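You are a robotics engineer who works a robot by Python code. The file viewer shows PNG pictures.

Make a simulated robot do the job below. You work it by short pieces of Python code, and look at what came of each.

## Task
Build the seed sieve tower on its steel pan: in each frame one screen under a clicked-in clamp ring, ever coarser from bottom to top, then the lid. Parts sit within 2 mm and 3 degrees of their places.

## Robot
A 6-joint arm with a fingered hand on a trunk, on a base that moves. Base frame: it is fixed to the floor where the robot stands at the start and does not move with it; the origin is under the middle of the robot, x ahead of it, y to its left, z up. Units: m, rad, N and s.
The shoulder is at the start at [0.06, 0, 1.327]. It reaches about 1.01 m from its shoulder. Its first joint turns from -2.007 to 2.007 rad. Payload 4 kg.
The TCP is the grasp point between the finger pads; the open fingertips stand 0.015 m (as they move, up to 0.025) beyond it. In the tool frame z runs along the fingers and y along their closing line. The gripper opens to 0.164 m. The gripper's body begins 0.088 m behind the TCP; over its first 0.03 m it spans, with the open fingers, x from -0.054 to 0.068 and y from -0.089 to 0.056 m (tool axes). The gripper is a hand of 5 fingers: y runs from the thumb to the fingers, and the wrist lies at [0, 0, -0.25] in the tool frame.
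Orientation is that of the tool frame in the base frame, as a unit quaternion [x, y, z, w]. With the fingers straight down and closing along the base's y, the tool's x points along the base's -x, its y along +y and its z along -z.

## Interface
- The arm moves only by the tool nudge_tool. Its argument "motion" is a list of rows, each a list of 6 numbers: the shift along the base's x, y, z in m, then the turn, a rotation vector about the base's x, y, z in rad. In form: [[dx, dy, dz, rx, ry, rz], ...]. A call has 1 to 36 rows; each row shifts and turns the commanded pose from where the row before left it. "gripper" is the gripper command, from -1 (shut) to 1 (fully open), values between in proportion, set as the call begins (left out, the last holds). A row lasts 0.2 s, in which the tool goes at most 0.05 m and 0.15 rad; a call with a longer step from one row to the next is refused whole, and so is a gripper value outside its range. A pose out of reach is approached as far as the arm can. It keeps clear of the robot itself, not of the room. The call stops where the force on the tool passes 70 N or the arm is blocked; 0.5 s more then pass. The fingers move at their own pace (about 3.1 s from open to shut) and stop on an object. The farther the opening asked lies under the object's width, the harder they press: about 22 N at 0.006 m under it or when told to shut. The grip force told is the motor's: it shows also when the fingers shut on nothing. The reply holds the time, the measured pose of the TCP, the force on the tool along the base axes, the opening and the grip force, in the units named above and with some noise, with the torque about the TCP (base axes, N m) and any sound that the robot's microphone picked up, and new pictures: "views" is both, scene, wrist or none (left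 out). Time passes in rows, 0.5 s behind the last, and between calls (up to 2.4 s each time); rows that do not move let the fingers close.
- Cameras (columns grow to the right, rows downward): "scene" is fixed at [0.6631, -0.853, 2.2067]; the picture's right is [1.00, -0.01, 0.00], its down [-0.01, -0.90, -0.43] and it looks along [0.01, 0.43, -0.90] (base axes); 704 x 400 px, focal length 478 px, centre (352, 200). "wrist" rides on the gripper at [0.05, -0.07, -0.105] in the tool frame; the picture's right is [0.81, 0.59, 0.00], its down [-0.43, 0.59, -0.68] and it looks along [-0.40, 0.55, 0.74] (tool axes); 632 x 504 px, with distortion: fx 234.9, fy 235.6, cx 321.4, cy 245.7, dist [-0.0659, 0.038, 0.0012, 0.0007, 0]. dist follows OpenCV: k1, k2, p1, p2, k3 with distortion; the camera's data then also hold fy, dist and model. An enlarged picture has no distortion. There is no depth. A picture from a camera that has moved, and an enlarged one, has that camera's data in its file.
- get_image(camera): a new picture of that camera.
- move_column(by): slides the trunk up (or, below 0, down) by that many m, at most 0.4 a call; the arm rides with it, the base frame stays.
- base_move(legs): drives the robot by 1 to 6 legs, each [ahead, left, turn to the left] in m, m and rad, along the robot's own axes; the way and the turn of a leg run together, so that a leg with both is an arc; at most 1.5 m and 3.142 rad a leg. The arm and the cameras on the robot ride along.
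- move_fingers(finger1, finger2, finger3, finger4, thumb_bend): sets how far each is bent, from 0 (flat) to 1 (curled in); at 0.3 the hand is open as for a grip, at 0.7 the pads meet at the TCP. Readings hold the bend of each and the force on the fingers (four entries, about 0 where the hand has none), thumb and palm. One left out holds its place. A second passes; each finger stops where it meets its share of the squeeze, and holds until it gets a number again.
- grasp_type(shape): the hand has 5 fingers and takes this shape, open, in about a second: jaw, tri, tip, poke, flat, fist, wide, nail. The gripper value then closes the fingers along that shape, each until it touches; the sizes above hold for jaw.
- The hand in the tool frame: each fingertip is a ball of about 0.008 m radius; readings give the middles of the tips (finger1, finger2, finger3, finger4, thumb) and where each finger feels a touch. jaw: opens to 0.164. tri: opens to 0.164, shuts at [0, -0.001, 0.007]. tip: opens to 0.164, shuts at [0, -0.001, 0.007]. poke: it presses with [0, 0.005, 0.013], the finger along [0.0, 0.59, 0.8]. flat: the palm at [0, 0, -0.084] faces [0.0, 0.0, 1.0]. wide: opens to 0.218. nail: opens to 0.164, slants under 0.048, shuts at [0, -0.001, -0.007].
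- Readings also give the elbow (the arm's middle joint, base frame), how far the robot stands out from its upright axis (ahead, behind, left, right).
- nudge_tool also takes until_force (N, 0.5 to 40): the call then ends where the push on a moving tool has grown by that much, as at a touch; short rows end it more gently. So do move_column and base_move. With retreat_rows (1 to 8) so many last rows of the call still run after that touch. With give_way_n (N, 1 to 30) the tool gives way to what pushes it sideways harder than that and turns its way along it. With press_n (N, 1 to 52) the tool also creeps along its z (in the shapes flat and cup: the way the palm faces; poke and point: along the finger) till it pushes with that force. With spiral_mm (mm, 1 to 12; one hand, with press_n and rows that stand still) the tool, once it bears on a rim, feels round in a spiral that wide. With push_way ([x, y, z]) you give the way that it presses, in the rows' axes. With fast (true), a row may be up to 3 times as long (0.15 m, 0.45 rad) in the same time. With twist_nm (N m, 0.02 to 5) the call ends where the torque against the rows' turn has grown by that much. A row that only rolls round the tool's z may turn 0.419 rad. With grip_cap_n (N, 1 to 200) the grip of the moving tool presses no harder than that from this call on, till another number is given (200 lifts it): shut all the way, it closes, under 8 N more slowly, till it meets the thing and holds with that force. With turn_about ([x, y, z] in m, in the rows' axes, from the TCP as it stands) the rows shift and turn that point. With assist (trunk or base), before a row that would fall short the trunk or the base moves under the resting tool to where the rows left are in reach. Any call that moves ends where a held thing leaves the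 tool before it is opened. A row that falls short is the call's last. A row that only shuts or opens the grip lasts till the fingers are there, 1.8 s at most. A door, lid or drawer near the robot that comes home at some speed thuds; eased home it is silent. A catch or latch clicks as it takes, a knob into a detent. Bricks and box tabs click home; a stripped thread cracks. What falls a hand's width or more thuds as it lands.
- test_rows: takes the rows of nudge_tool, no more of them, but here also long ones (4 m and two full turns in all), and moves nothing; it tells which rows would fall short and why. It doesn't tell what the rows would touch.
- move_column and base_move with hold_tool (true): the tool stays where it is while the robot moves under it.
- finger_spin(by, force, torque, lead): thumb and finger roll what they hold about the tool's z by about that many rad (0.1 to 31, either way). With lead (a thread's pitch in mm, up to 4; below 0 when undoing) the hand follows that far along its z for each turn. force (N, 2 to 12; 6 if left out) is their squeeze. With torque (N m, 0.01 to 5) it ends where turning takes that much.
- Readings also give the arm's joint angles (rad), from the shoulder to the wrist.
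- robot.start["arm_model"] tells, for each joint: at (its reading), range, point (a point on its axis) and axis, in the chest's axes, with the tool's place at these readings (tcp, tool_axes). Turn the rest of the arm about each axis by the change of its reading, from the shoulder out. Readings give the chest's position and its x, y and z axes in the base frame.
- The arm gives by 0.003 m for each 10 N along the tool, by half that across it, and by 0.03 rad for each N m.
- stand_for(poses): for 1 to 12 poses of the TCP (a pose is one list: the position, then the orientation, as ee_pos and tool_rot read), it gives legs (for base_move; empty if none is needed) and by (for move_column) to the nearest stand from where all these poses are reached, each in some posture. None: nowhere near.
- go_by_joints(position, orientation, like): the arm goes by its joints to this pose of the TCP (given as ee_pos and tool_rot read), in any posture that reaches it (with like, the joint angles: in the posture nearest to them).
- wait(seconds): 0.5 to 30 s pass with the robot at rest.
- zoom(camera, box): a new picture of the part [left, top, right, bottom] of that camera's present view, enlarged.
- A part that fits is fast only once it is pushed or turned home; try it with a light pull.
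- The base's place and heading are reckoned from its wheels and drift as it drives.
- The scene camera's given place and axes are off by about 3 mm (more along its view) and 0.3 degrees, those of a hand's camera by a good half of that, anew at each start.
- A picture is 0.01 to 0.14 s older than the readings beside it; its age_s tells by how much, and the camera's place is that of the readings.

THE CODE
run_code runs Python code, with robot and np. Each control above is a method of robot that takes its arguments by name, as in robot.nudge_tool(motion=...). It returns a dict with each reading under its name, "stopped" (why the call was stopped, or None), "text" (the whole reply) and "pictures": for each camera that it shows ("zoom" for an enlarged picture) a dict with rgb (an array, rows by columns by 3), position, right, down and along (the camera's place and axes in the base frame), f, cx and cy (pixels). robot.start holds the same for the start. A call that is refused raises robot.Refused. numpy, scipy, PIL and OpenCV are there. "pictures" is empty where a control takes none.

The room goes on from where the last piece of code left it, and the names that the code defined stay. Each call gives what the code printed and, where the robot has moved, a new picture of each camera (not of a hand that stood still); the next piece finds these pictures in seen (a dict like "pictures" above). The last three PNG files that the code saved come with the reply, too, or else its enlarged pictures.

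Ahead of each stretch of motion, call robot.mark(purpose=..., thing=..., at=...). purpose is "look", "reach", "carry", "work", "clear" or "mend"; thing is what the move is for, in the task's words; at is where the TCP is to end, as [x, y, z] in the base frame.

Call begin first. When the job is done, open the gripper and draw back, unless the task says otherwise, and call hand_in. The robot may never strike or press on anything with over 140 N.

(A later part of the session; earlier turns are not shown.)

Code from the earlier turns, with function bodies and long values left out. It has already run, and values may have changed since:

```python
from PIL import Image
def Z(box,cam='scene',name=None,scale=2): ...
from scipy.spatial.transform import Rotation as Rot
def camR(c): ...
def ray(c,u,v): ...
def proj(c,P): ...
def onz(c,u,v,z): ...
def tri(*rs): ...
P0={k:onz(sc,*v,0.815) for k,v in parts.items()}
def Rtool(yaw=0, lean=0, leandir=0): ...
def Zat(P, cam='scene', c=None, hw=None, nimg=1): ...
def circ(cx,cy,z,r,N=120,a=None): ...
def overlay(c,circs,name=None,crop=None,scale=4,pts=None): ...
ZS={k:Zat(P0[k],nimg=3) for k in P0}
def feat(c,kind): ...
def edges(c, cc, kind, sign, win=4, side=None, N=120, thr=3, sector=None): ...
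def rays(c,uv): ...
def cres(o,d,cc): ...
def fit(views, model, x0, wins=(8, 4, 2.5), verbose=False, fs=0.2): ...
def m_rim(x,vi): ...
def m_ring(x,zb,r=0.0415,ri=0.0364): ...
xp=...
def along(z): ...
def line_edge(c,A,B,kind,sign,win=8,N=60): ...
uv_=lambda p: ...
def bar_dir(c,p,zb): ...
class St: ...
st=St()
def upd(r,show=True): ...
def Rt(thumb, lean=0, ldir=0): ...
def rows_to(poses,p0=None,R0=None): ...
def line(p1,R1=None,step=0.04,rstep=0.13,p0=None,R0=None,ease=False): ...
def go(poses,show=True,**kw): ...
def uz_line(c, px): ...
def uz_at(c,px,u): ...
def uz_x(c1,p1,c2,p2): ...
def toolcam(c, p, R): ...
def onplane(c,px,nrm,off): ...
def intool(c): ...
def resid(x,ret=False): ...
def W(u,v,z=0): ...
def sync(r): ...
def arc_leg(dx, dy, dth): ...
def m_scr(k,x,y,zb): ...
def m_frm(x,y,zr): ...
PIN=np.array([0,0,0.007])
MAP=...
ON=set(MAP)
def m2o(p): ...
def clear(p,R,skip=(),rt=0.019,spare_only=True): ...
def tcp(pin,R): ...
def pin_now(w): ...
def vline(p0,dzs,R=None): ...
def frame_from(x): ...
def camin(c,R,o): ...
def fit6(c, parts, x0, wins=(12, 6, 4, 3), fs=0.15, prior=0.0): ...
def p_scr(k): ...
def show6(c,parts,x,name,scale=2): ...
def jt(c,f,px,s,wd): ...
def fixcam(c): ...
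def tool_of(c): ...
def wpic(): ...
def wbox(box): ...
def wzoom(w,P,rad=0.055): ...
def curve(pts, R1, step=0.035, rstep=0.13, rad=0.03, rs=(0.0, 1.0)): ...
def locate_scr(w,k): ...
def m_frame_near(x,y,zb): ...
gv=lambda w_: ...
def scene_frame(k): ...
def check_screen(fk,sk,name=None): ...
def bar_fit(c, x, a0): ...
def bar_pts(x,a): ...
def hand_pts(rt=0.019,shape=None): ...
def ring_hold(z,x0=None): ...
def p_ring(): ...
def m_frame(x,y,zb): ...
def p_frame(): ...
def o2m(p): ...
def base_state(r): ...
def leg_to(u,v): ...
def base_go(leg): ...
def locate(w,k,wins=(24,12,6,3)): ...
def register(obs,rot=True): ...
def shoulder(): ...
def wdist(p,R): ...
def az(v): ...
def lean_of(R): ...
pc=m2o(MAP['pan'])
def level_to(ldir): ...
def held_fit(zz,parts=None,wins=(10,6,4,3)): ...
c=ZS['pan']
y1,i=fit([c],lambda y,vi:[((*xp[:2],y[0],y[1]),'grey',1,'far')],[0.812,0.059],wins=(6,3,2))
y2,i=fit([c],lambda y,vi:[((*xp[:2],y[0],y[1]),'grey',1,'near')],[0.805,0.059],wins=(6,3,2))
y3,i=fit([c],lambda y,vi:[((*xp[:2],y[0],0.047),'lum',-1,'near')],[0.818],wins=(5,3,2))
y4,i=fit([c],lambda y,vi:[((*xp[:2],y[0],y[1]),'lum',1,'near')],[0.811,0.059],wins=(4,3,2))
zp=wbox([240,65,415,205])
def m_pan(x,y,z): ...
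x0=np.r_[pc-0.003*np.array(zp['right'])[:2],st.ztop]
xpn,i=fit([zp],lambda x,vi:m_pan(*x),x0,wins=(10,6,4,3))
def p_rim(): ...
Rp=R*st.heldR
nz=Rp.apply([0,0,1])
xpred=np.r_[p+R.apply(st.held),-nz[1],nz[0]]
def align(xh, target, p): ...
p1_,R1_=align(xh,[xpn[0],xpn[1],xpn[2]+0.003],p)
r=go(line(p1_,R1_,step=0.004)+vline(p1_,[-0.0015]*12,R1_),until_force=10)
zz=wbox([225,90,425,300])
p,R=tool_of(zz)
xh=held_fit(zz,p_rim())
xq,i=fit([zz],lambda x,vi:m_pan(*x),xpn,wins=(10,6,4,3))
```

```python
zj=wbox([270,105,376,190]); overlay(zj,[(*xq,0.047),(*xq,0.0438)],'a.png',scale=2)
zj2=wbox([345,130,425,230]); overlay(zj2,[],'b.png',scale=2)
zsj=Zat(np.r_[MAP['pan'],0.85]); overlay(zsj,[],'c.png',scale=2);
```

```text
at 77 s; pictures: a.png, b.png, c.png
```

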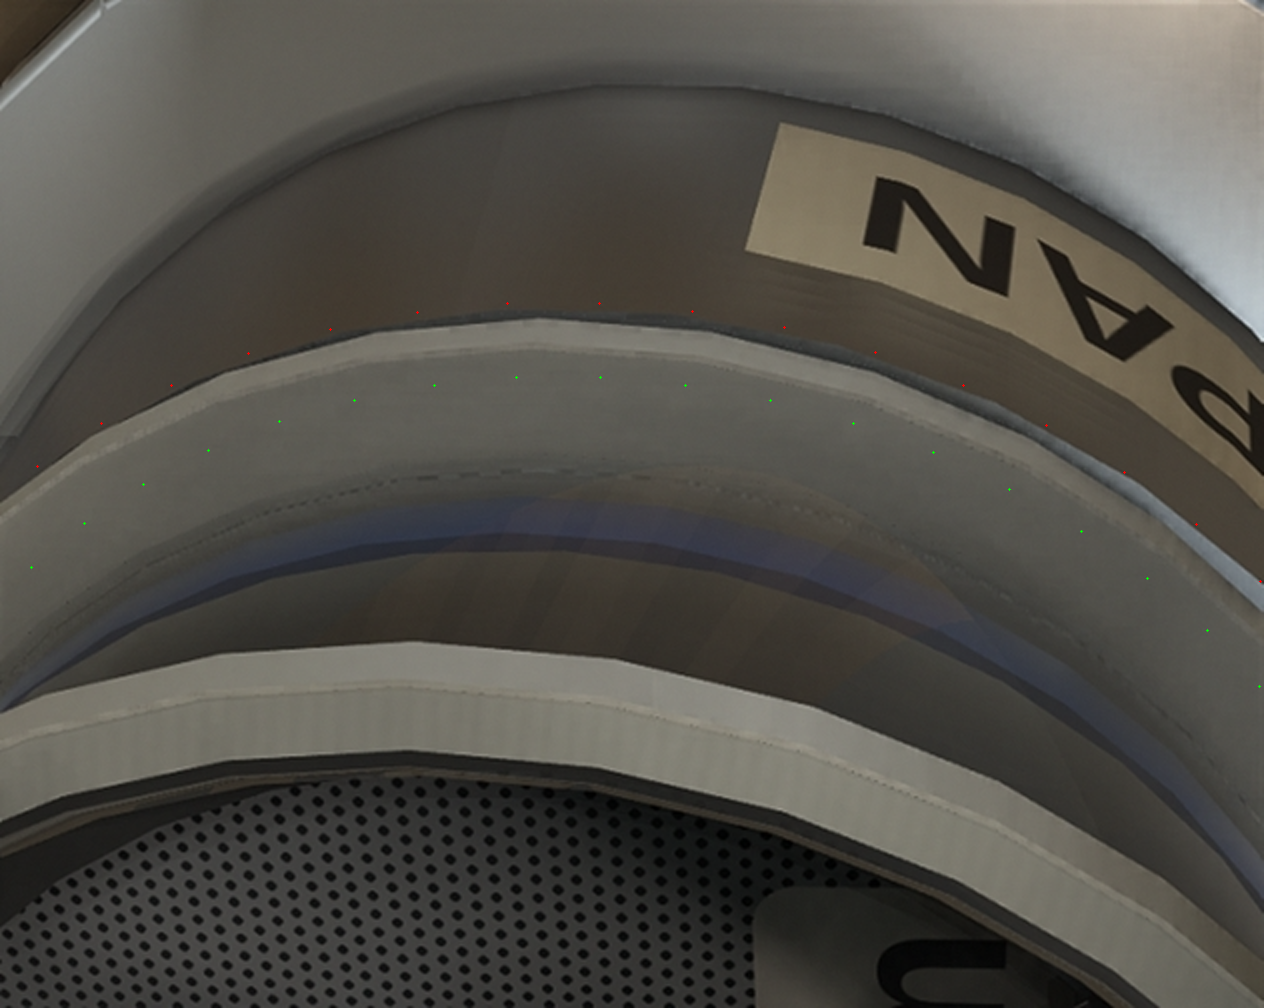

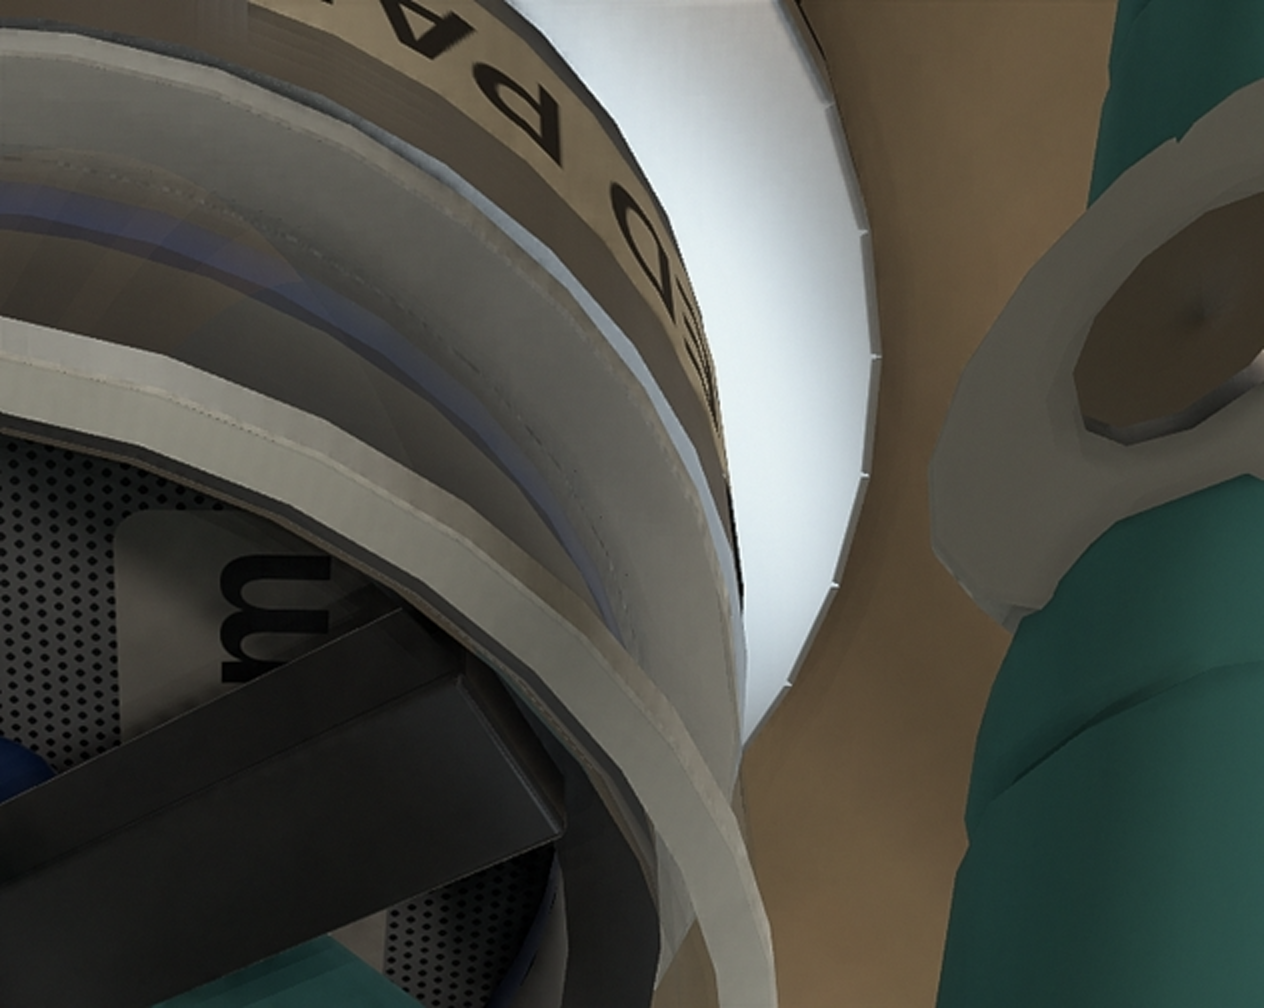

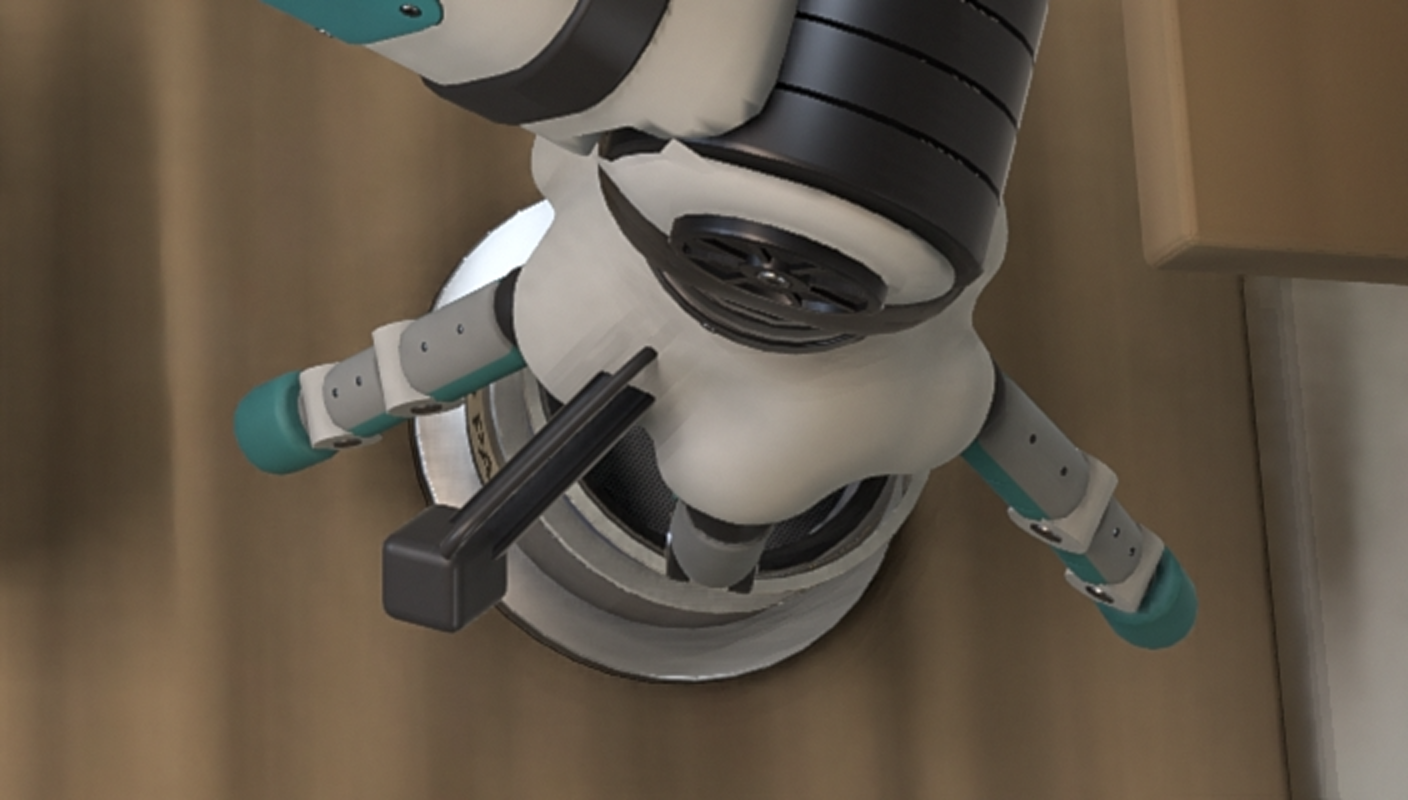

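```python
def resync(err):
    st.p=np.array(st.r['ee_pos'])-np.array(err)
resync([-0.0013,0.001,0.0005]); TOWER=np.array([1.0344,-0.6349]); st.ztop=0.8352+0.0372
def both_clear(p,R,skip=()):
    out=[]
    for s in('park','hold'):
        st.spare=s; out+=[a for a in clear(p,R,skip) if a[0]!='board'][:1]
    return min(out,key=lambda a:a[1])
for th in range(-130,-79,10):
    R_=Rt(th); print(th,both_clear(np.r_[m2o(MAP['s1']),st.zb+0.0145],R_,['s1']),both_clear(np.r_[m2o(MAP['f2']),st.zb+0.0235],R_))
R_=Rt(-112); hov=np.r_[m2o(MAP['s1']),st.zb+0.05]; print(wdist(hov,R_),wdist(np.r_[m2o(MAP['f2']),st.zb+0.0235],R_))
st.spare='park'
poses=curve([st.p+[-0.005,0.002,0.05],np.r_[0.93,-0.30,0.915],hov+[0,-0.04,0.04],hov],R_,step=0.048,rad=0.028)
print(len(poses),[round(wdist(*a),3) for a in poses],min(clear(p_,Rr,spare_only=False)[0][1] for p_,Rr in poses[:-2]))
print(np.array([a[0] for a in poses[:6]])-st.p)
print(robot.test_rows(motion=rows_to(poses))['text'])
```

```text
-130 ('f2', -8) ('s2', 7)
-120 ('f2', -8) ('s2', 7)
-110 ('f2', 2) ('s2', 7)
-100 ('f2', 20) ('f3', 7)
-90 ('s4', 25) ('f3', -8)
-80 ('s4', 15) ('f3', -8)
0.7412573219233538 0.7496967661598277
22 [0.751, 0.745, 0.73, 0.712, 0.694, 0.675, 0.657, 0.641, 0.627, 0.616, 0.612, 0.615, 0.621, 0.631, 0.644, 0.658, 0.673, 0.689, 0.705, 0.72, 0.732, 0.741] 43
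[[-0.0019  0.0008  0.0195]
 [-0.0065  0.0095  0.0412]
 [-0.0151  0.0357  0.0497]
 [-0.0247  0.0677  0.0499]
 [-0.0353  0.1031  0.0498]
 [-0.0469  0.1415  0.0497]]
every row is in reach
fingertips at the last pose, as now bent (base frame): [[0.781, 0.13, 0.858], [0.877, 0.135, 0.855], [0.891, 0.13, 0.855], [0.956, 0.059, 0.859], [0.876, 0.112, 0.855]]
at 77 s; pictures: scene, wrist
```

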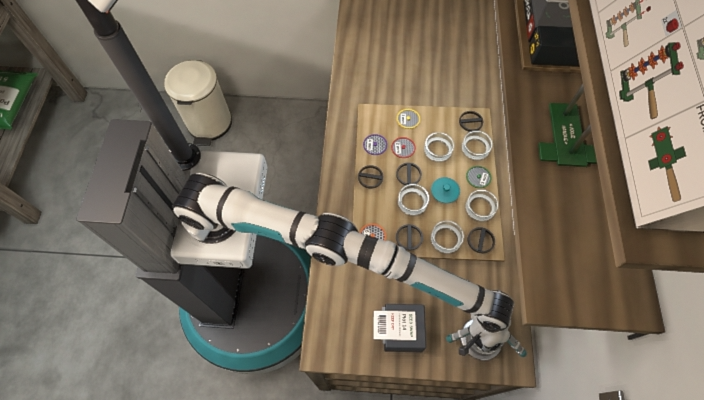

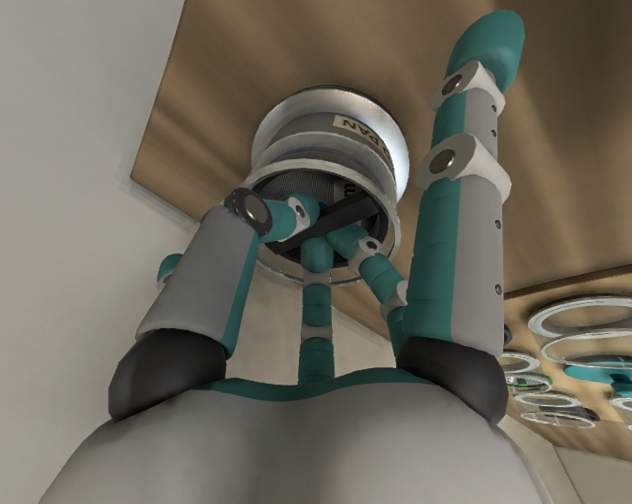

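```python
def release_and_go(pts,R_,wopen=0.022,up=(0.0,0.006,0.012),step=0.048,rad=0.028,thing='frame',nxt=None,rs=(0.05,1.0)):
    robot.mark(purpose='clear',thing=thing,at=list(st.p+[0,0,0.035]))
    r=go([(st.p,st.R)],gripper=gv(wopen),grip_cap_n=200)
    return r
robot.mark(purpose='clear',thing='frame with 0.5 mm screen',at=list(st.p+[0,0,0.035]))
r=go([(st.p,st.R)]+vline(st.p,[0.005,0.012,0.015]),gripper=gv(0.022),grip_cap_n=200); print(r['fingertips'])
zz=wbox([215,70,435,290]); p,R=tool_of(zz)
x,i=fit6(zz,p_rim(),[*TOWER,st.ztop-0.0372,0,0]); xq,i2=fit([zz],lambda x,vi:m_pan(*x),xpn,wins=(10,6,4,3)); print(i,i2,(x[:3]-xq)*1000,np.degrees(x[3:]))
show6(zz,p_rim(),x,'a.png')
R_=Rt(-97); hov=np.r_[m2o(MAP['s1']),st.zb+0.05]
robot.mark(purpose='reach',thing='1 mm screen',at=list(hov-[0,0,0.035]))
poses=curve([st.p+[-0.012,0.03,0.018],np.r_[0.93,-0.30,0.915],hov+[0,-0.04,0.04],hov],R_,step=0.048,rad=0.028)
print(len(poses),min(clear(p_,Rr,spare_only=False)[0][1] for p_,Rr in poses[:-2]))
r=go(poses); print(r['joint angles'],r['fingertips'])
w=wpic(); xs,i,z=locate(w,'s1',wins=(20,10,5,3)); print(xs,i,m2o(MAP['s1']),tool_of(z)[0])
overlay(z,[m[0] for m in m_scr('s1',*xs)],'b.png',scale=1);
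```

```text
t 79.9 stop None ee [1.0331, -0.6343, 0.8951] err mm [-2.2  2.  -2.6] rot err deg [ 0.08 -0.27 -0.2 ] F [0.1, -0.1, 0.2] T [0.03, 0.01, 0.02] w 0.022 gf 0.1 ff [0.0, 0.0, 0.1, 0.0, 0.0, 0.0]
    joints allow a turn about the tool's z of: [4.712, -1.222]
[[0.1117, -0.0365, -0.0108], [0.0115, 0.0163, 0.0061], [-0.0109, 0.0147, 0.0067], [-0.1117, -0.035, -0.0089], [-0.0005, -0.0188, 0.0066]]
{'n': 168, 'inl': 164, 'med': 0.036} {'n': 108, 'inl': 90, 'med': 0.083} [-0.7309  0.9875 -4.5191] [-0.091  -0.3957]
22 45
t 85.3 stop None ee [0.8807, 0.124, 0.8615] err mm [-2.1  2.8 -0.1] rot err deg [ 0.11 -0.01  0.  ] F [0.0, -0.6, -0.1] T [0.0, -0.02, 0.0] w 0.022 gf 0.0 ff [0.0, 0.1, 0.0, 0.1, 0.0, 0.0]
    joints allow a turn about the tool's z of: [3.665, -2.094]
[-0.759, 1.218, 0.0, 0.693, 0.003, 1.223, -0.782] [[0.1117, -0.0365, -0.0108], [0.0115, 0.0163, 0.0061], [-0.0109, 0.0147, 0.0067], [-0.1127, -0.0355, -0.0113], [-0.0005, -0.0188, 0.0066]]
[0.8829 0.1226 0.813 ] {'n': 84, 'inl': 84, 'med': 0.029} [0.8828 0.1212] [0.8812 0.1245 0.8628]
at 85 s; pictures: scene, wrist, a.png, b.png
```

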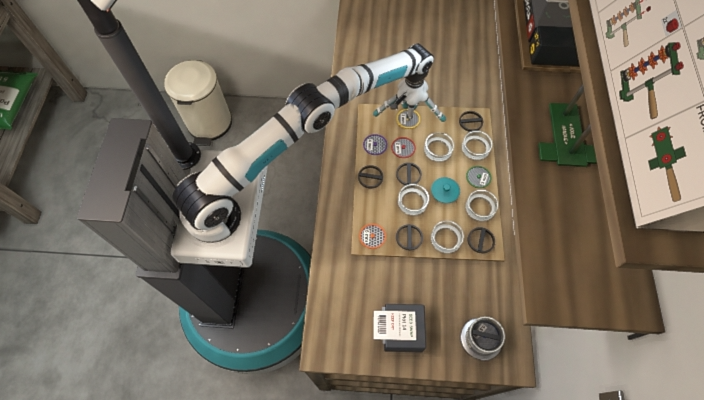

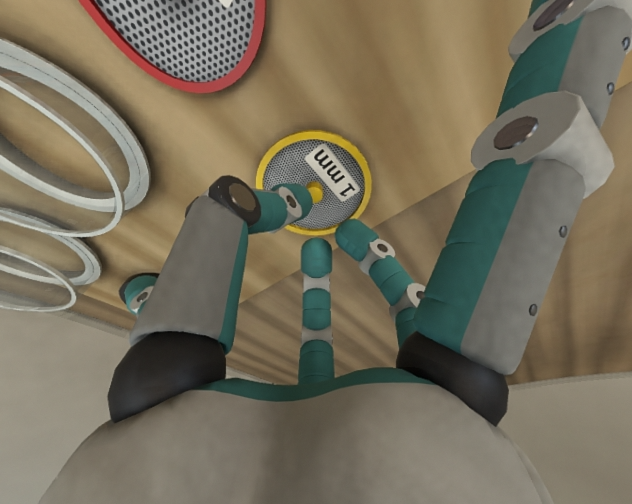

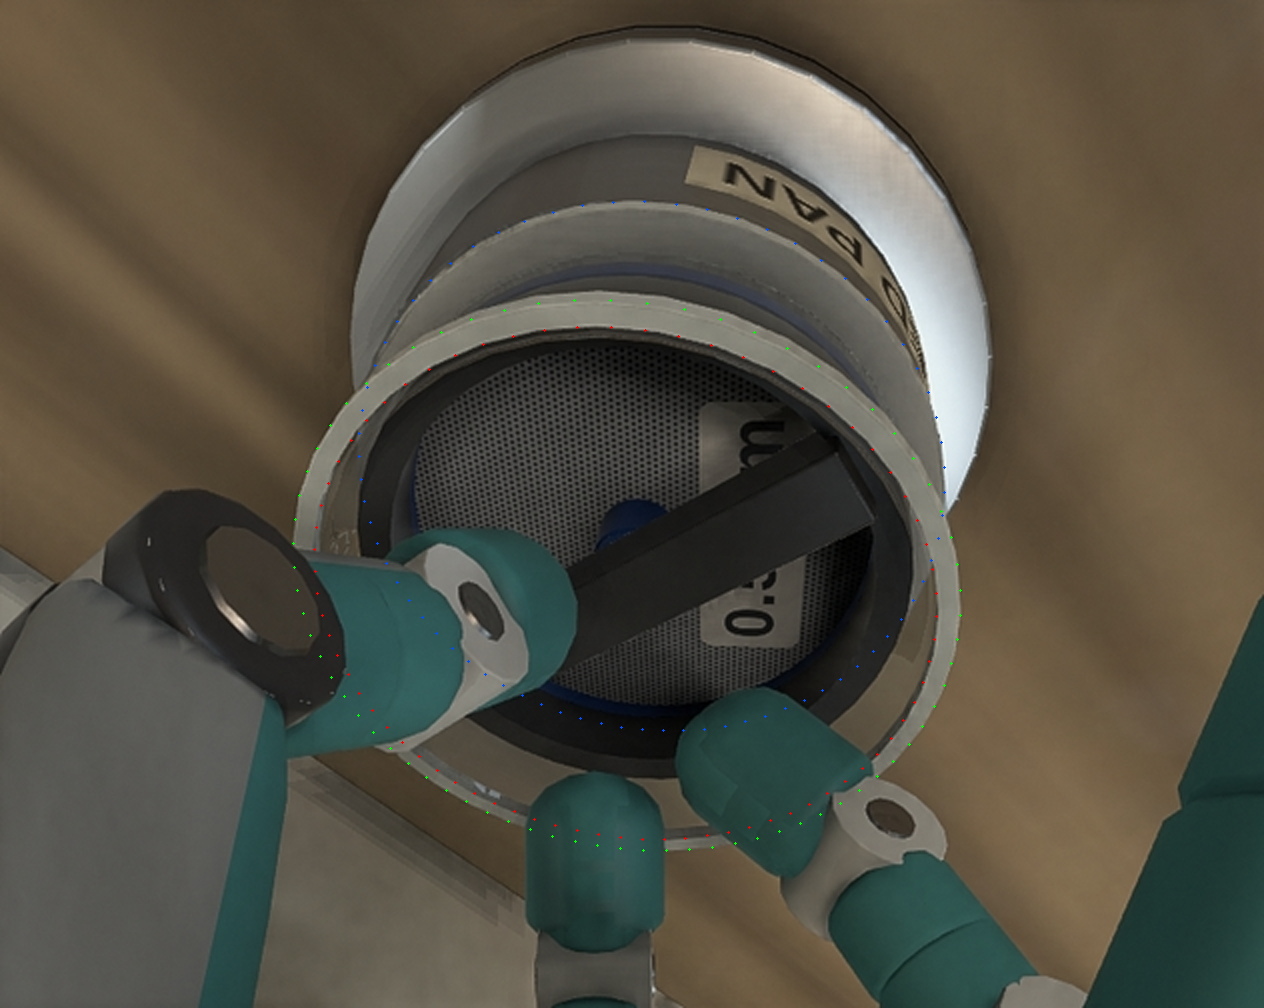

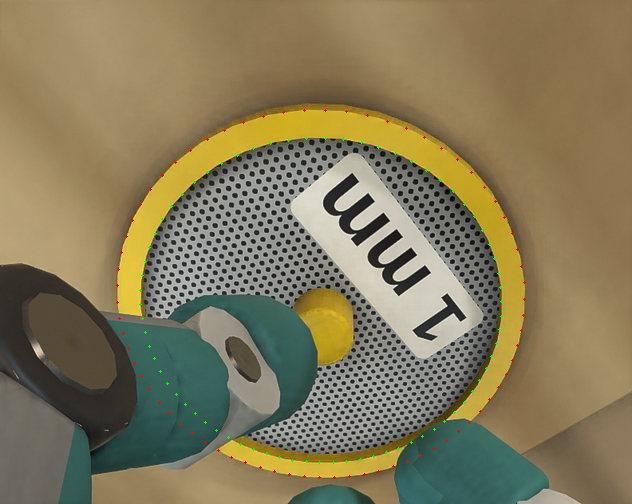

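```python
def down_to_knob(k,tilt_ok=True):
    w=wpic(); xs,i,z=locate(w,k,wins=(20,10,5,3)); p,R=tool_of(z); print(xs,i,'tool',p,'cmd',st.p)
    assert i['inl']>55
    d=np.r_[xs[:2],xs[2]+0.0075]-(p+R.apply(PIN)); print('d',d); assert np.abs(d[:2]).max()<0.008
    tp=st.p+d; robot.mark(purpose='reach',thing=NAME[k],at=list(tp))
    p1_=tp+[0,0,0.004]
    r=go(line(p1_+[0,0,0.008],step=0.008)+vline(p1_+[0,0,0.008],[-0.005,-0.003]+[-0.001]*9),until_force=3); print(r['fingertips'])
    st.p=np.array([tp[0],tp[1],r['ee_pos'][2]-0.0003])
    zz=wbox([250,140,410,268]); p,R=tool_of(zz)
    x,i=fit([zz],lambda x,vi:m_scr(k,*x),xs,wins=(16,8,4,3)); print('screen in tool',R.inv().apply(x-p),i)
    overlay(zz,[],'a.png',scale=1.5); return x
NAME={'s05':'0.5 mm screen','s1':'1 mm screen','s2':'2 mm screen','s3':'3 mm screen','s4':'4 mm screen','s6':'6 mm screen'}
xs=down_to_knob('s1')
```

```text
[0.8828 0.1226 0.813 ] {'n': 84, 'inl': 84, 'med': 0.029} tool [0.8812 0.1245 0.8628] cmd [0.8828 0.1212 0.8616]
d [ 0.0016 -0.0019 -0.0353]
t 88.5 stop stopped in row 12: the force on the tool changed by as much as was asked; the commanded pose now lies on the row's line, as far along as the tool got ee [0.8833, 0.1222, 0.8259] err mm [-1.1  3.   4.6] rot err deg [ 0.11 -0.01  0.  ] F [0.7, -1.1, -0.4] T [-0.02, 0.0, 0.01] w 0.0235 gf 0.1 ff [0.0, 0.1, 0.0, 0.0, 0.1, 0.0]
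    joints allow a turn about the tool's z of: [3.665, -2.094] | stopped in row 12: the force on the tool changed by as much as was asked; the commanded pose now lies on the row's line, as far along as the tool got
[[0.1117, -0.0365, -0.0108], [0.0115, 0.0163, 0.0061], [-0.0108, 0.016, 0.0076], [-0.1127, -0.0355, -0.0113], [-0.0005, -0.0188, 0.0066]]
screen in tool [0.001  0.0001 0.0155] {'n': 78, 'inl': 78, 'med': 0.037}
at 89 s; pictures: scene, wrist, a.png
```

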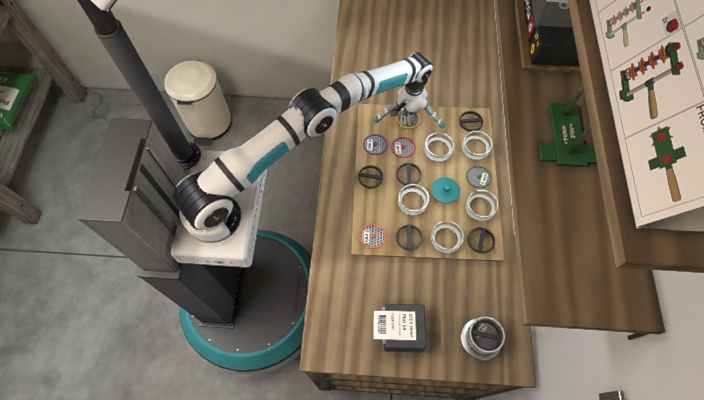

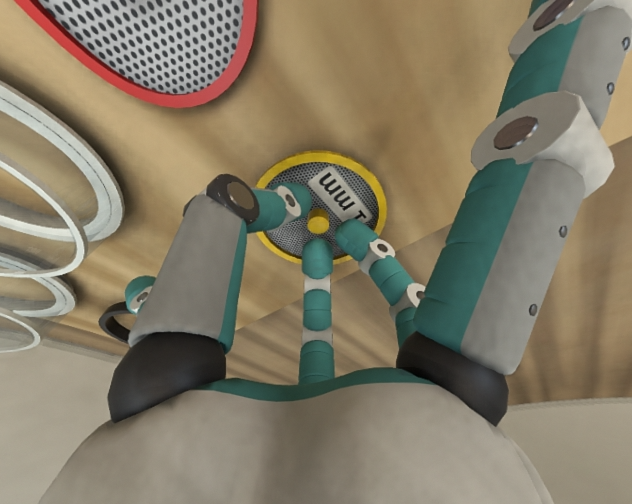

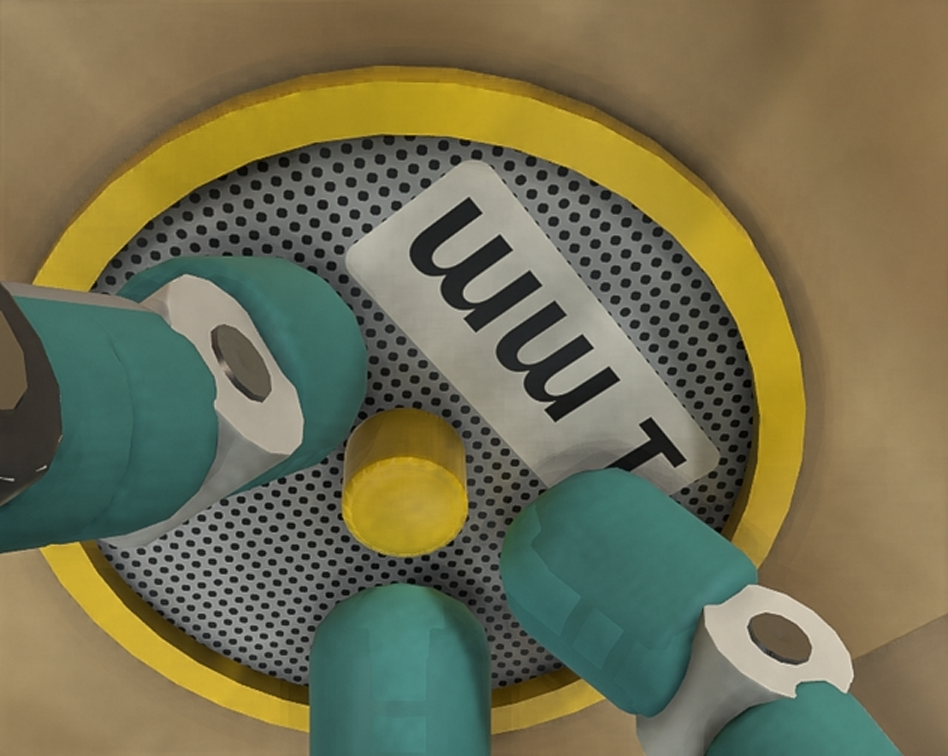

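```python
r=go([(st.p,st.R)]*4,press_n=4); print(r['fingertips'])
st.p[2]=r['ee_pos'][2]
zz=wbox([250,140,410,268]); p,R=tool_of(zz)
x,i=fit([zz],lambda x,vi:m_scr('s1',*x),xs,wins=(16,8,4,3)); print('screen in tool',R.inv().apply(x-p),i)
r=go([(st.p,st.R)]*2,gripper=-1,grip_cap_n=5,press_n=4); print(r['fingertips'])
st.p[2]=r['ee_pos'][2]
zz=wbox([250,140,410,268]); p,R=tool_of(zz)
x,i=fit([zz],lambda x,vi:m_scr('s1',*x),xs,wins=(16,8,4,3)); print('screen in tool',R.inv().apply(x-p),i)
overlay(zz,[],'a.png',scale=1.5);
```

```text
t 89.8 stop None ee [0.8832, 0.1227, 0.826] err mm [-1.2  3.5  0.4] rot err deg [ 0.11 -0.12  0.  ] F [-0.9, -0.2, 6.3] T [-0.05, 0.03, 0.01] w 0.0211 gf 0.0 ff [0.0, 2.9, 0.0, 0.0, 3.2, 0.0]
    mean force: [-0.71, -0.34, 4.04] | touch: [-, [0.0102, 0.0146, 0.0155], -, -, [0.0006, -0.0199, 0.0162]] | joints allow a turn about the tool's z of: [3.665, -2.094]
[[0.1117, -0.0365, -0.0108], [0.0115, 0.0153, 0.0065], [-0.0108, 0.0156, 0.0066], [-0.1127, -0.0355, -0.0113], [0.0005, -0.0185, 0.0078]]
screen in tool [ 0.0008 -0.0002  0.0155] {'n': 79, 'inl': 79, 'med': 0.034}
t 90.7 stop None ee [0.8829, 0.1216, 0.8262] err mm [-1.5  2.4  0.2] rot err deg [ 0.22 -0.13  0.12] F [2.0, 1.3, 4.5] T [0.01, -0.05, 0.01] w 0.0072 gf 4.7 ff [0.0, 1.0, 5.8, 0.0, 1.6, 0.0]
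    mean force: [-0.7, 0.33, 4.76] | touch: [-, [0.0033, 0.0063, 0.0076], [-0.0048, 0.0074, 0.0144], -, [0.0009, -0.0078, 0.0084]] | joints allow a turn about the tool's z of: [3.665, -2.094]
[[0.1117, -0.0365, -0.0108], [0.0076, 0.0095, 0.0073], [-0.0063, 0.0088, 0.007], [-0.1127, -0.0355, -0.0113], [-0.0004, -0.0143, 0.0072]]
screen in tool [ 0.0007 -0.0006  0.0162] {'n': 76, 'inl': 75, 'med': 0.038}
at 91 s; pictures: scene, wrist, a.png
```

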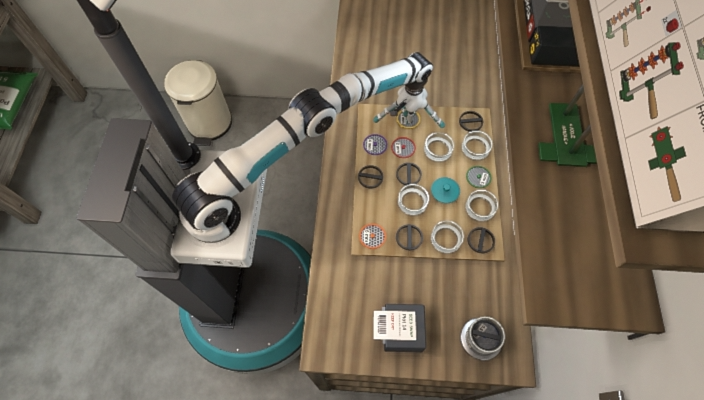

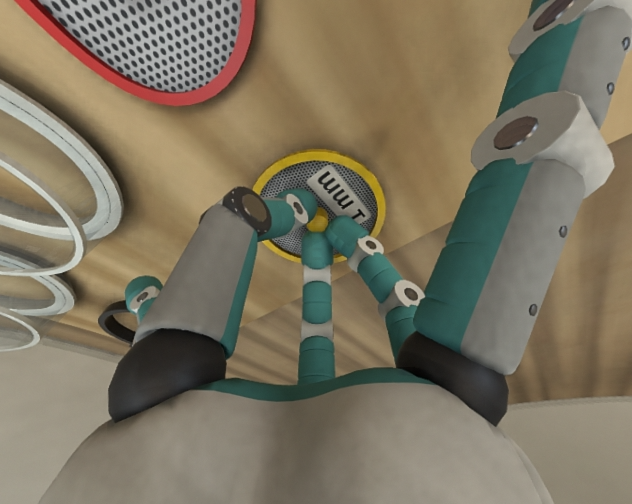

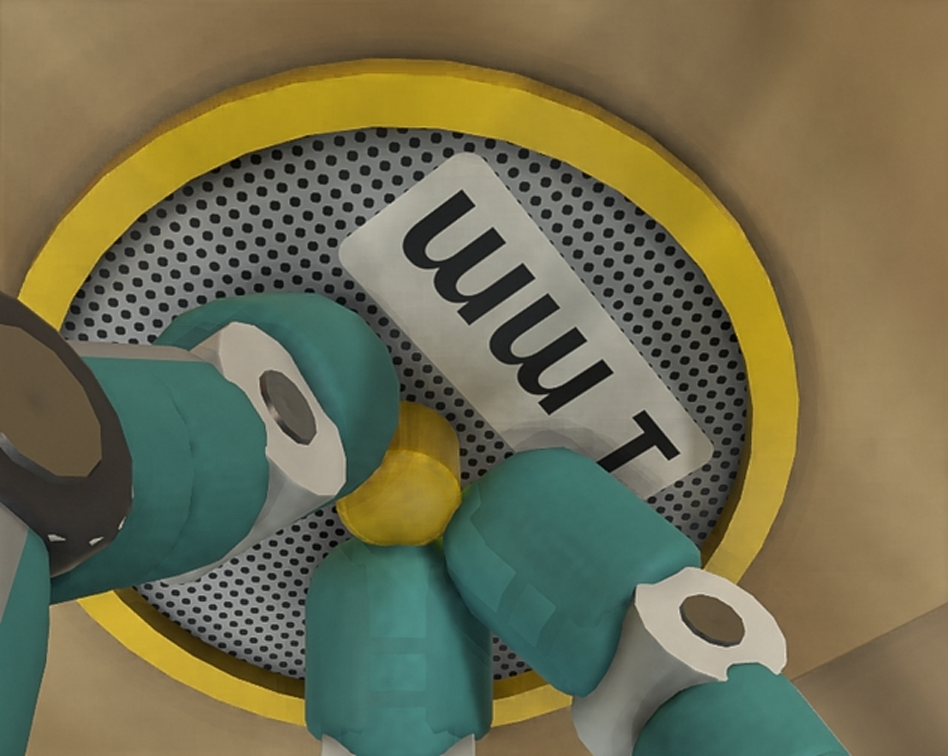

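```python
robot.mark(purpose='carry',thing='1 mm screen',at=[*m2o(MAP['f2']),0.836])
r=go(vline(st.p,[0.003,0.004,0.006])); print(r['fingertips'])
zz=wbox([235,140,410,280]); p,R=tool_of(zz)
x,i=fit6(zz,p_scr('s1'),[*(p+R.apply([0.0007,-0.0006,0.0162])),0,0]); print(x[:3],R.inv().apply(x[:3]-p),np.degrees(x[3:]),i)
show6(zz,p_scr('s1'),x,'a.png',scale=1.5);
```

```text
t 92.0 stop None ee [0.8816, 0.122, 0.8377] err mm [-2.8  2.8 -1.5] rot err deg [ 0.11 -0.01  0.  ] F [0.2, -0.4, -0.6] T [0.01, 0.0, 0.01] w 0.006 gf 5.3 ff [0.0, 5.0, 2.7, 0.0, 6.2, 0.0]
    touch: [-, [0.0034, 0.0054, 0.0079], [-0.0012, 0.0055, 0.0081], -, [0.0002, -0.0067, 0.0079]] | joints allow a turn about the tool's z of: [3.665, -2.094]
[[0.0941, -0.0301, 0.0033], [0.0077, 0.0107, 0.0083], [-0.0069, 0.0098, 0.0061], [-0.1021, -0.0332, -0.0013], [0.0005, -0.0115, 0.0071]]
[0.8808 0.1225 0.8212] [0.0005 0.0004 0.0165] [-1.237  -1.2086] {'n': 206, 'inl': 200, 'med': 0.057}
at 92 s; pictures: scene, wrist, a.png
```

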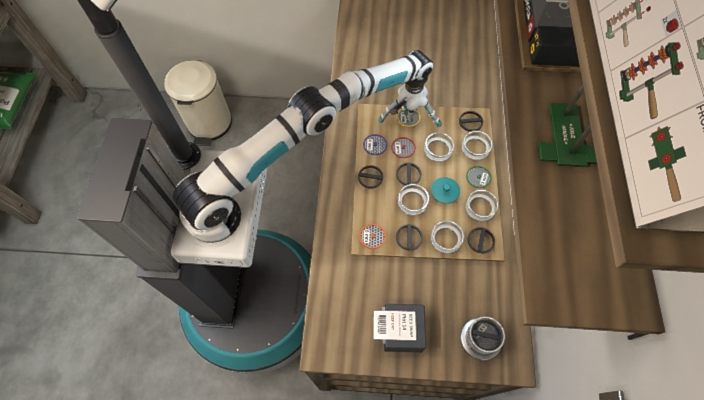

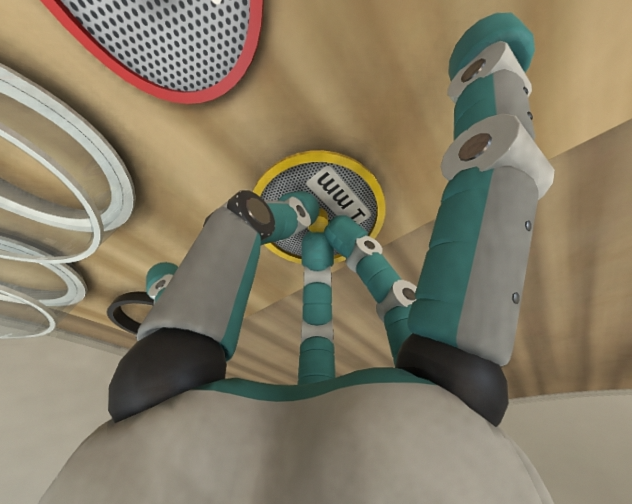

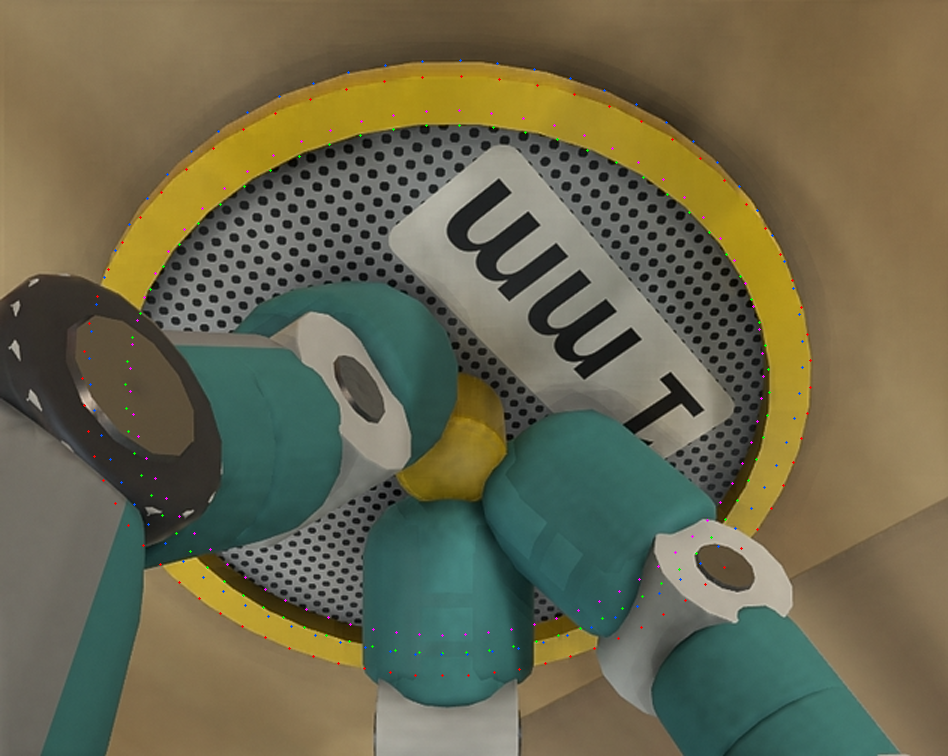

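```python
st.held=R.inv().apply(x[:3]-p); st.heldR=R.inv()*Rot.from_rotvec([x[3],x[4],0]); st.parts=p_scr('s1'); h0=st.held.copy()
zz=wbox([235,140,410,280]); x=held_fit(zz); p,R=tool_of(zz)
def set_held(x,zz):
    p,R=tool_of(zz); st.held=R.inv().apply(x[:3]-p); st.heldR=R.inv()*Rot.from_rotvec([x[3],x[4],0])
set_held(x,zz); print(st.held-h0)
def level_thumb(th):
    R0=st.heldR.inv(); return Rot.from_euler('z',th-az(R0.apply([0,-1,0])),degrees=True)*R0
if abs(st.held[2]-h0[2])<0.0003 and np.degrees(np.hypot(*x[3:]))<3:
    ON.discard('s1'); st.spare='hold'
    R_=level_thumb(-112); c_=m2o(MAP['f2']); hov=np.r_[c_,st.zr+0.011]-R_.apply(st.held); print(lean_of(R_),wdist(hov,R_))
    poses=curve([np.r_[st.p[:2],hov[2]+0.012],hov+[-0.008,0.012,0.010],hov],R_,step=0.025,rad=0.014,rs=(0.2,1))
    print(len(poses),[clear(*a)[0] for a in poses])
    r=go(poses); print(r['joint angles'],r['fingertips'])
```

```text
held [0.8808 0.1225 0.8212] tilt [-1.24 -1.21] in tool [0.0005 0.0004 0.0165] {'n': 206, 'inl': 200, 'med': 0.057}
[0. 0. 0.]
(1.77745192071, 112.57764295668429) 0.7483977893618059
11 [('board', 26), ('f2', 32), ('f2', 37), ('f2', 29), ('f2', 25), ('f2', 25), ('f2', 24), ('f2', 27), ('f3', 33), ('f3', 34), ('f3', 35)]
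t 94.6 stop None ee [0.9708, -0.0084, 0.8742] err mm [-2.9  1.5 -2.1] rot err deg [-0.03 -0.17 -0.39] F [-0.8, -0.8, 0.3] T [-0.05, -0.03, -0.01] w 0.006 gf 5.3 ff [0.0, 4.9, 2.6, 0.0, 6.2, 0.0]
    touch: [-, [0.0035, 0.0051, 0.0081], [-0.0027, 0.0064, 0.0081], -, [0.0003, -0.0071, 0.007]] | joints allow a turn about the tool's z of: [3.665, -2.269]
[-0.536, 1.241, 0.0, 0.616, 0.031, 1.278, -0.747] [[0.0926, -0.0303, 0.003], [0.0077, 0.0107, 0.0083], [-0.0069, 0.0098, 0.0061], [-0.1021, -0.0332, -0.0013], [0.0005, -0.0115, 0.0071]]
at 95 s; pictures: scene, wrist, 272_zoom.png
```

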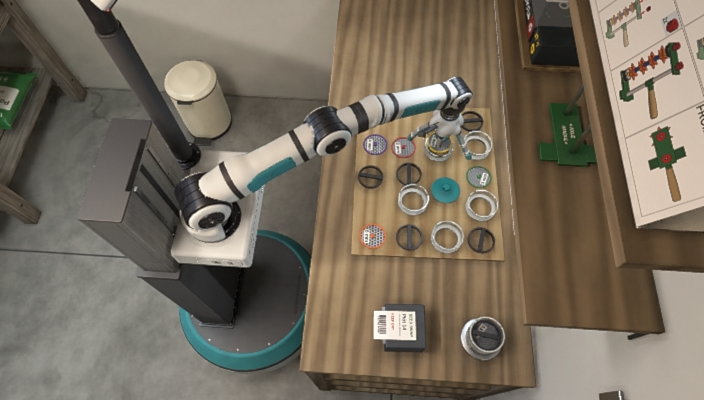

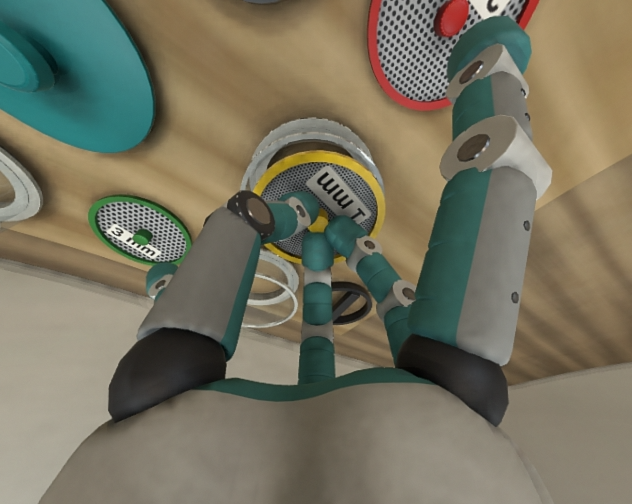

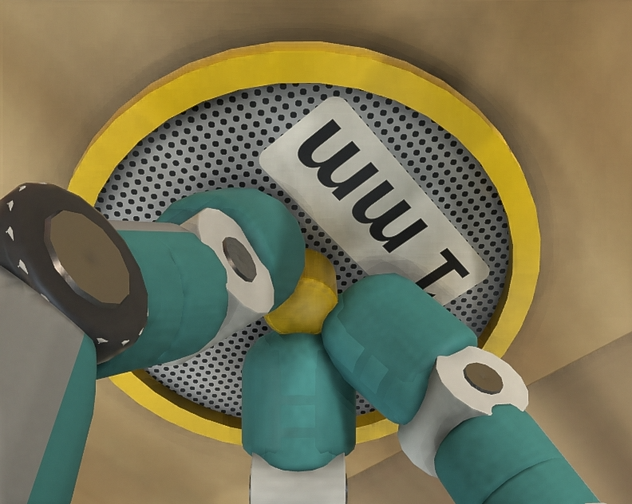

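```python
def m_frame2(x,y,zb): return [((x,y,zb+0.0078,0.0472),'white',1,'near'),((x,y,zb+0.0372,0.0441),'white',-1,'near'),((x,y,zb+0.0372,0.0471),'grey',1,'near'),((x,y,zb+0.0372,0.0471),'white',1,'far')]
def over_frame(fk,refs=()):
    w=wpic(); c0=np.r_[m2o(MAP[fk]),st.zb]; E=[]
    for k in refs:
        x,i,z=locate(w,k,wins=(16,8,5,3)); e=np.r_[x[:2]+m2o(MAP[fk])-m2o(MAP[k]),x[2]]; print(' via',k,e,i)
        if i['inl']>0.7*i['n'] and i['inl']>40: E.append(e)
    if E: c0=np.mean(E,0)
    zz=wbox([222,95,422,285]); xh=held_fit(zz); set_held(xh,zz)
    xf,i=fit([zz],lambda x,vi:m_frame2(x[0],x[1],c0[2])[:3],c0[:2],wins=(6,4,3) if E else (14,8,4,3)); xf=np.r_[xf,c0[2]]; print(' frame',xf,i,'offset mm',(xf-xh[:3])*1000)
    im=overlay(zz,[m[0] for m in m_frame2(*xf)],scale=1.5); Image.fromarray(im).save('a.png')
    return xh,xf,tool_of(zz)[0]
xh,xf,p=over_frame('f2',['s3','s2'])
```

```text
via s3 [ 0.9721 -0.0078  0.8139] {'n': 96, 'inl': 96, 'med': 0.038}
 via s2 [ 0.9732 -0.0078  0.8127] {'n': 60, 'inl': 58, 'med': 0.039}
held [ 0.9709 -0.0058  0.8602] tilt [-0.14 -0.4 ] in tool [0.0004 0.0004 0.0165] {'n': 206, 'inl': 196, 'med': 0.069}
 frame [ 0.9728 -0.008   0.8133] {'n': 97, 'inl': 81, 'med': 0.163} offset mm [  1.9209  -2.1767 -46.9203]
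at 95 s; pictures: a.png
```

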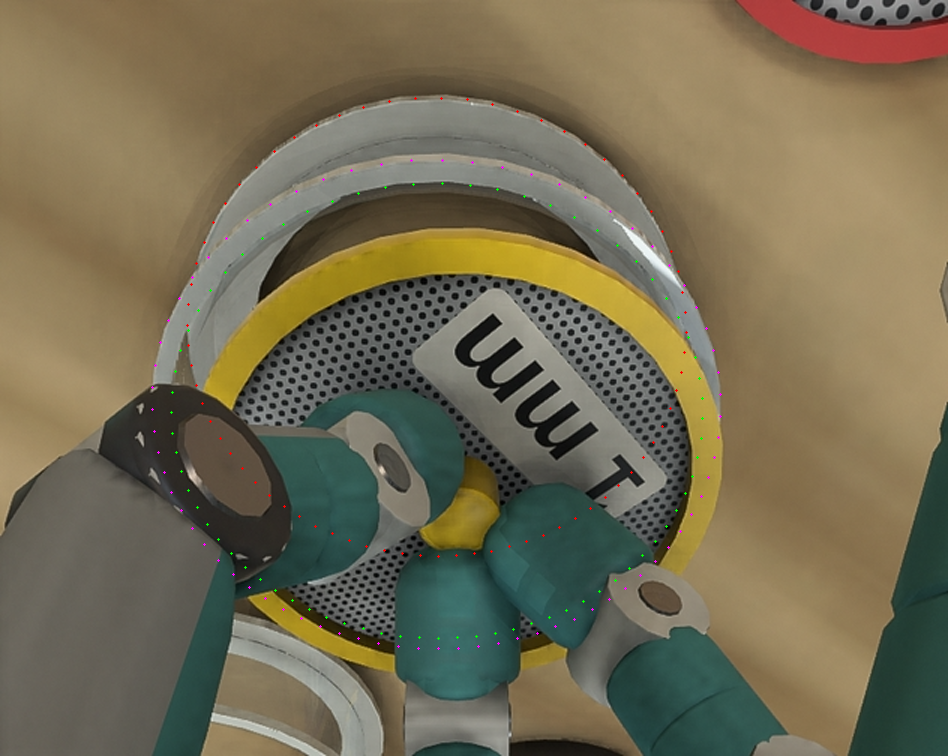

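```python
def insert_screen(k,xh,xf,p,depth=0.0285):
    p1_,R1_=align(xh,[xf[0],xf[1],xf[2]+0.0372+0.003],p); print('wd',wdist(p1_,R1_))
    robot.mark(purpose='carry',thing=NAME[k],at=list(p1_-[0,0,0.003+depth]))
    rest=depth+0.003-0.005-0.005
    dz=[-0.0015,-0.0015,-0.002]+[-rest/6]*6+[-0.0012]*6
    r=go(line(p1_,R1_,step=0.004)+vline(p1_,dz,R1_),until_force=2); print(r['fingertips'])
    if r['stopped']: st.p=np.array([p1_[0],p1_[1],r['ee_pos'][2]])
    zz=wbox([222,110,422,300]); p,R=tool_of(zz)
    xq,i=fit([zz],lambda x,vi:m_frame2(*x),xf,wins=(10,6,4,3)); print('frame',xq,i,'screen rel frame',(p+R.apply(st.held)-xq)*1000)
    overlay(zz,[m[0] for m in m_frame2(*xq)],'a.png',scale=1.5)
insert_screen('s1',xh,xf,p)
```

```text
wd 0.7509312351745192
t 98.5 stop stopped in row 17: the force on the tool changed by as much as was asked; the commanded pose now lies on the row's line, as far along as the tool got ee [0.9744, -0.0102, 0.8384] err mm [-1.4  2.   2.5] rot err deg [-0.17  0.   -0.15] F [-0.2, 0.2, 1.1] T [-0.02, -0.01, 0.0] w 0.0053 gf 5.0 ff [0.1, 4.9, 2.9, 0.0, 7.0, 0.0]
    touch: [-, [0.0055, 0.0048, 0.0086], [-0.0019, 0.0052, 0.0084], -, [-0.0018, -0.008, 0.0089]] | joints allow a turn about the tool's z of: [3.665, -2.094] | stopped in row 17: the force on the tool changed by as much as was asked; the commanded pose now lies on the row's line, as far along as the tool got
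[[0.0926, -0.0303, 0.003], [0.0083, 0.0102, 0.0073], [-0.0058, 0.0082, 0.0069], [-0.0937, -0.0314, 0.0027], [0.0, -0.0129, 0.0076]]
frame [ 0.9737 -0.0084  0.8116] {'n': 123, 'inl': 118, 'med': 0.098} screen rel frame [ 0.7556 -0.0977 10.098 ]
at 98 s; pictures: scene, wrist, a.png
```

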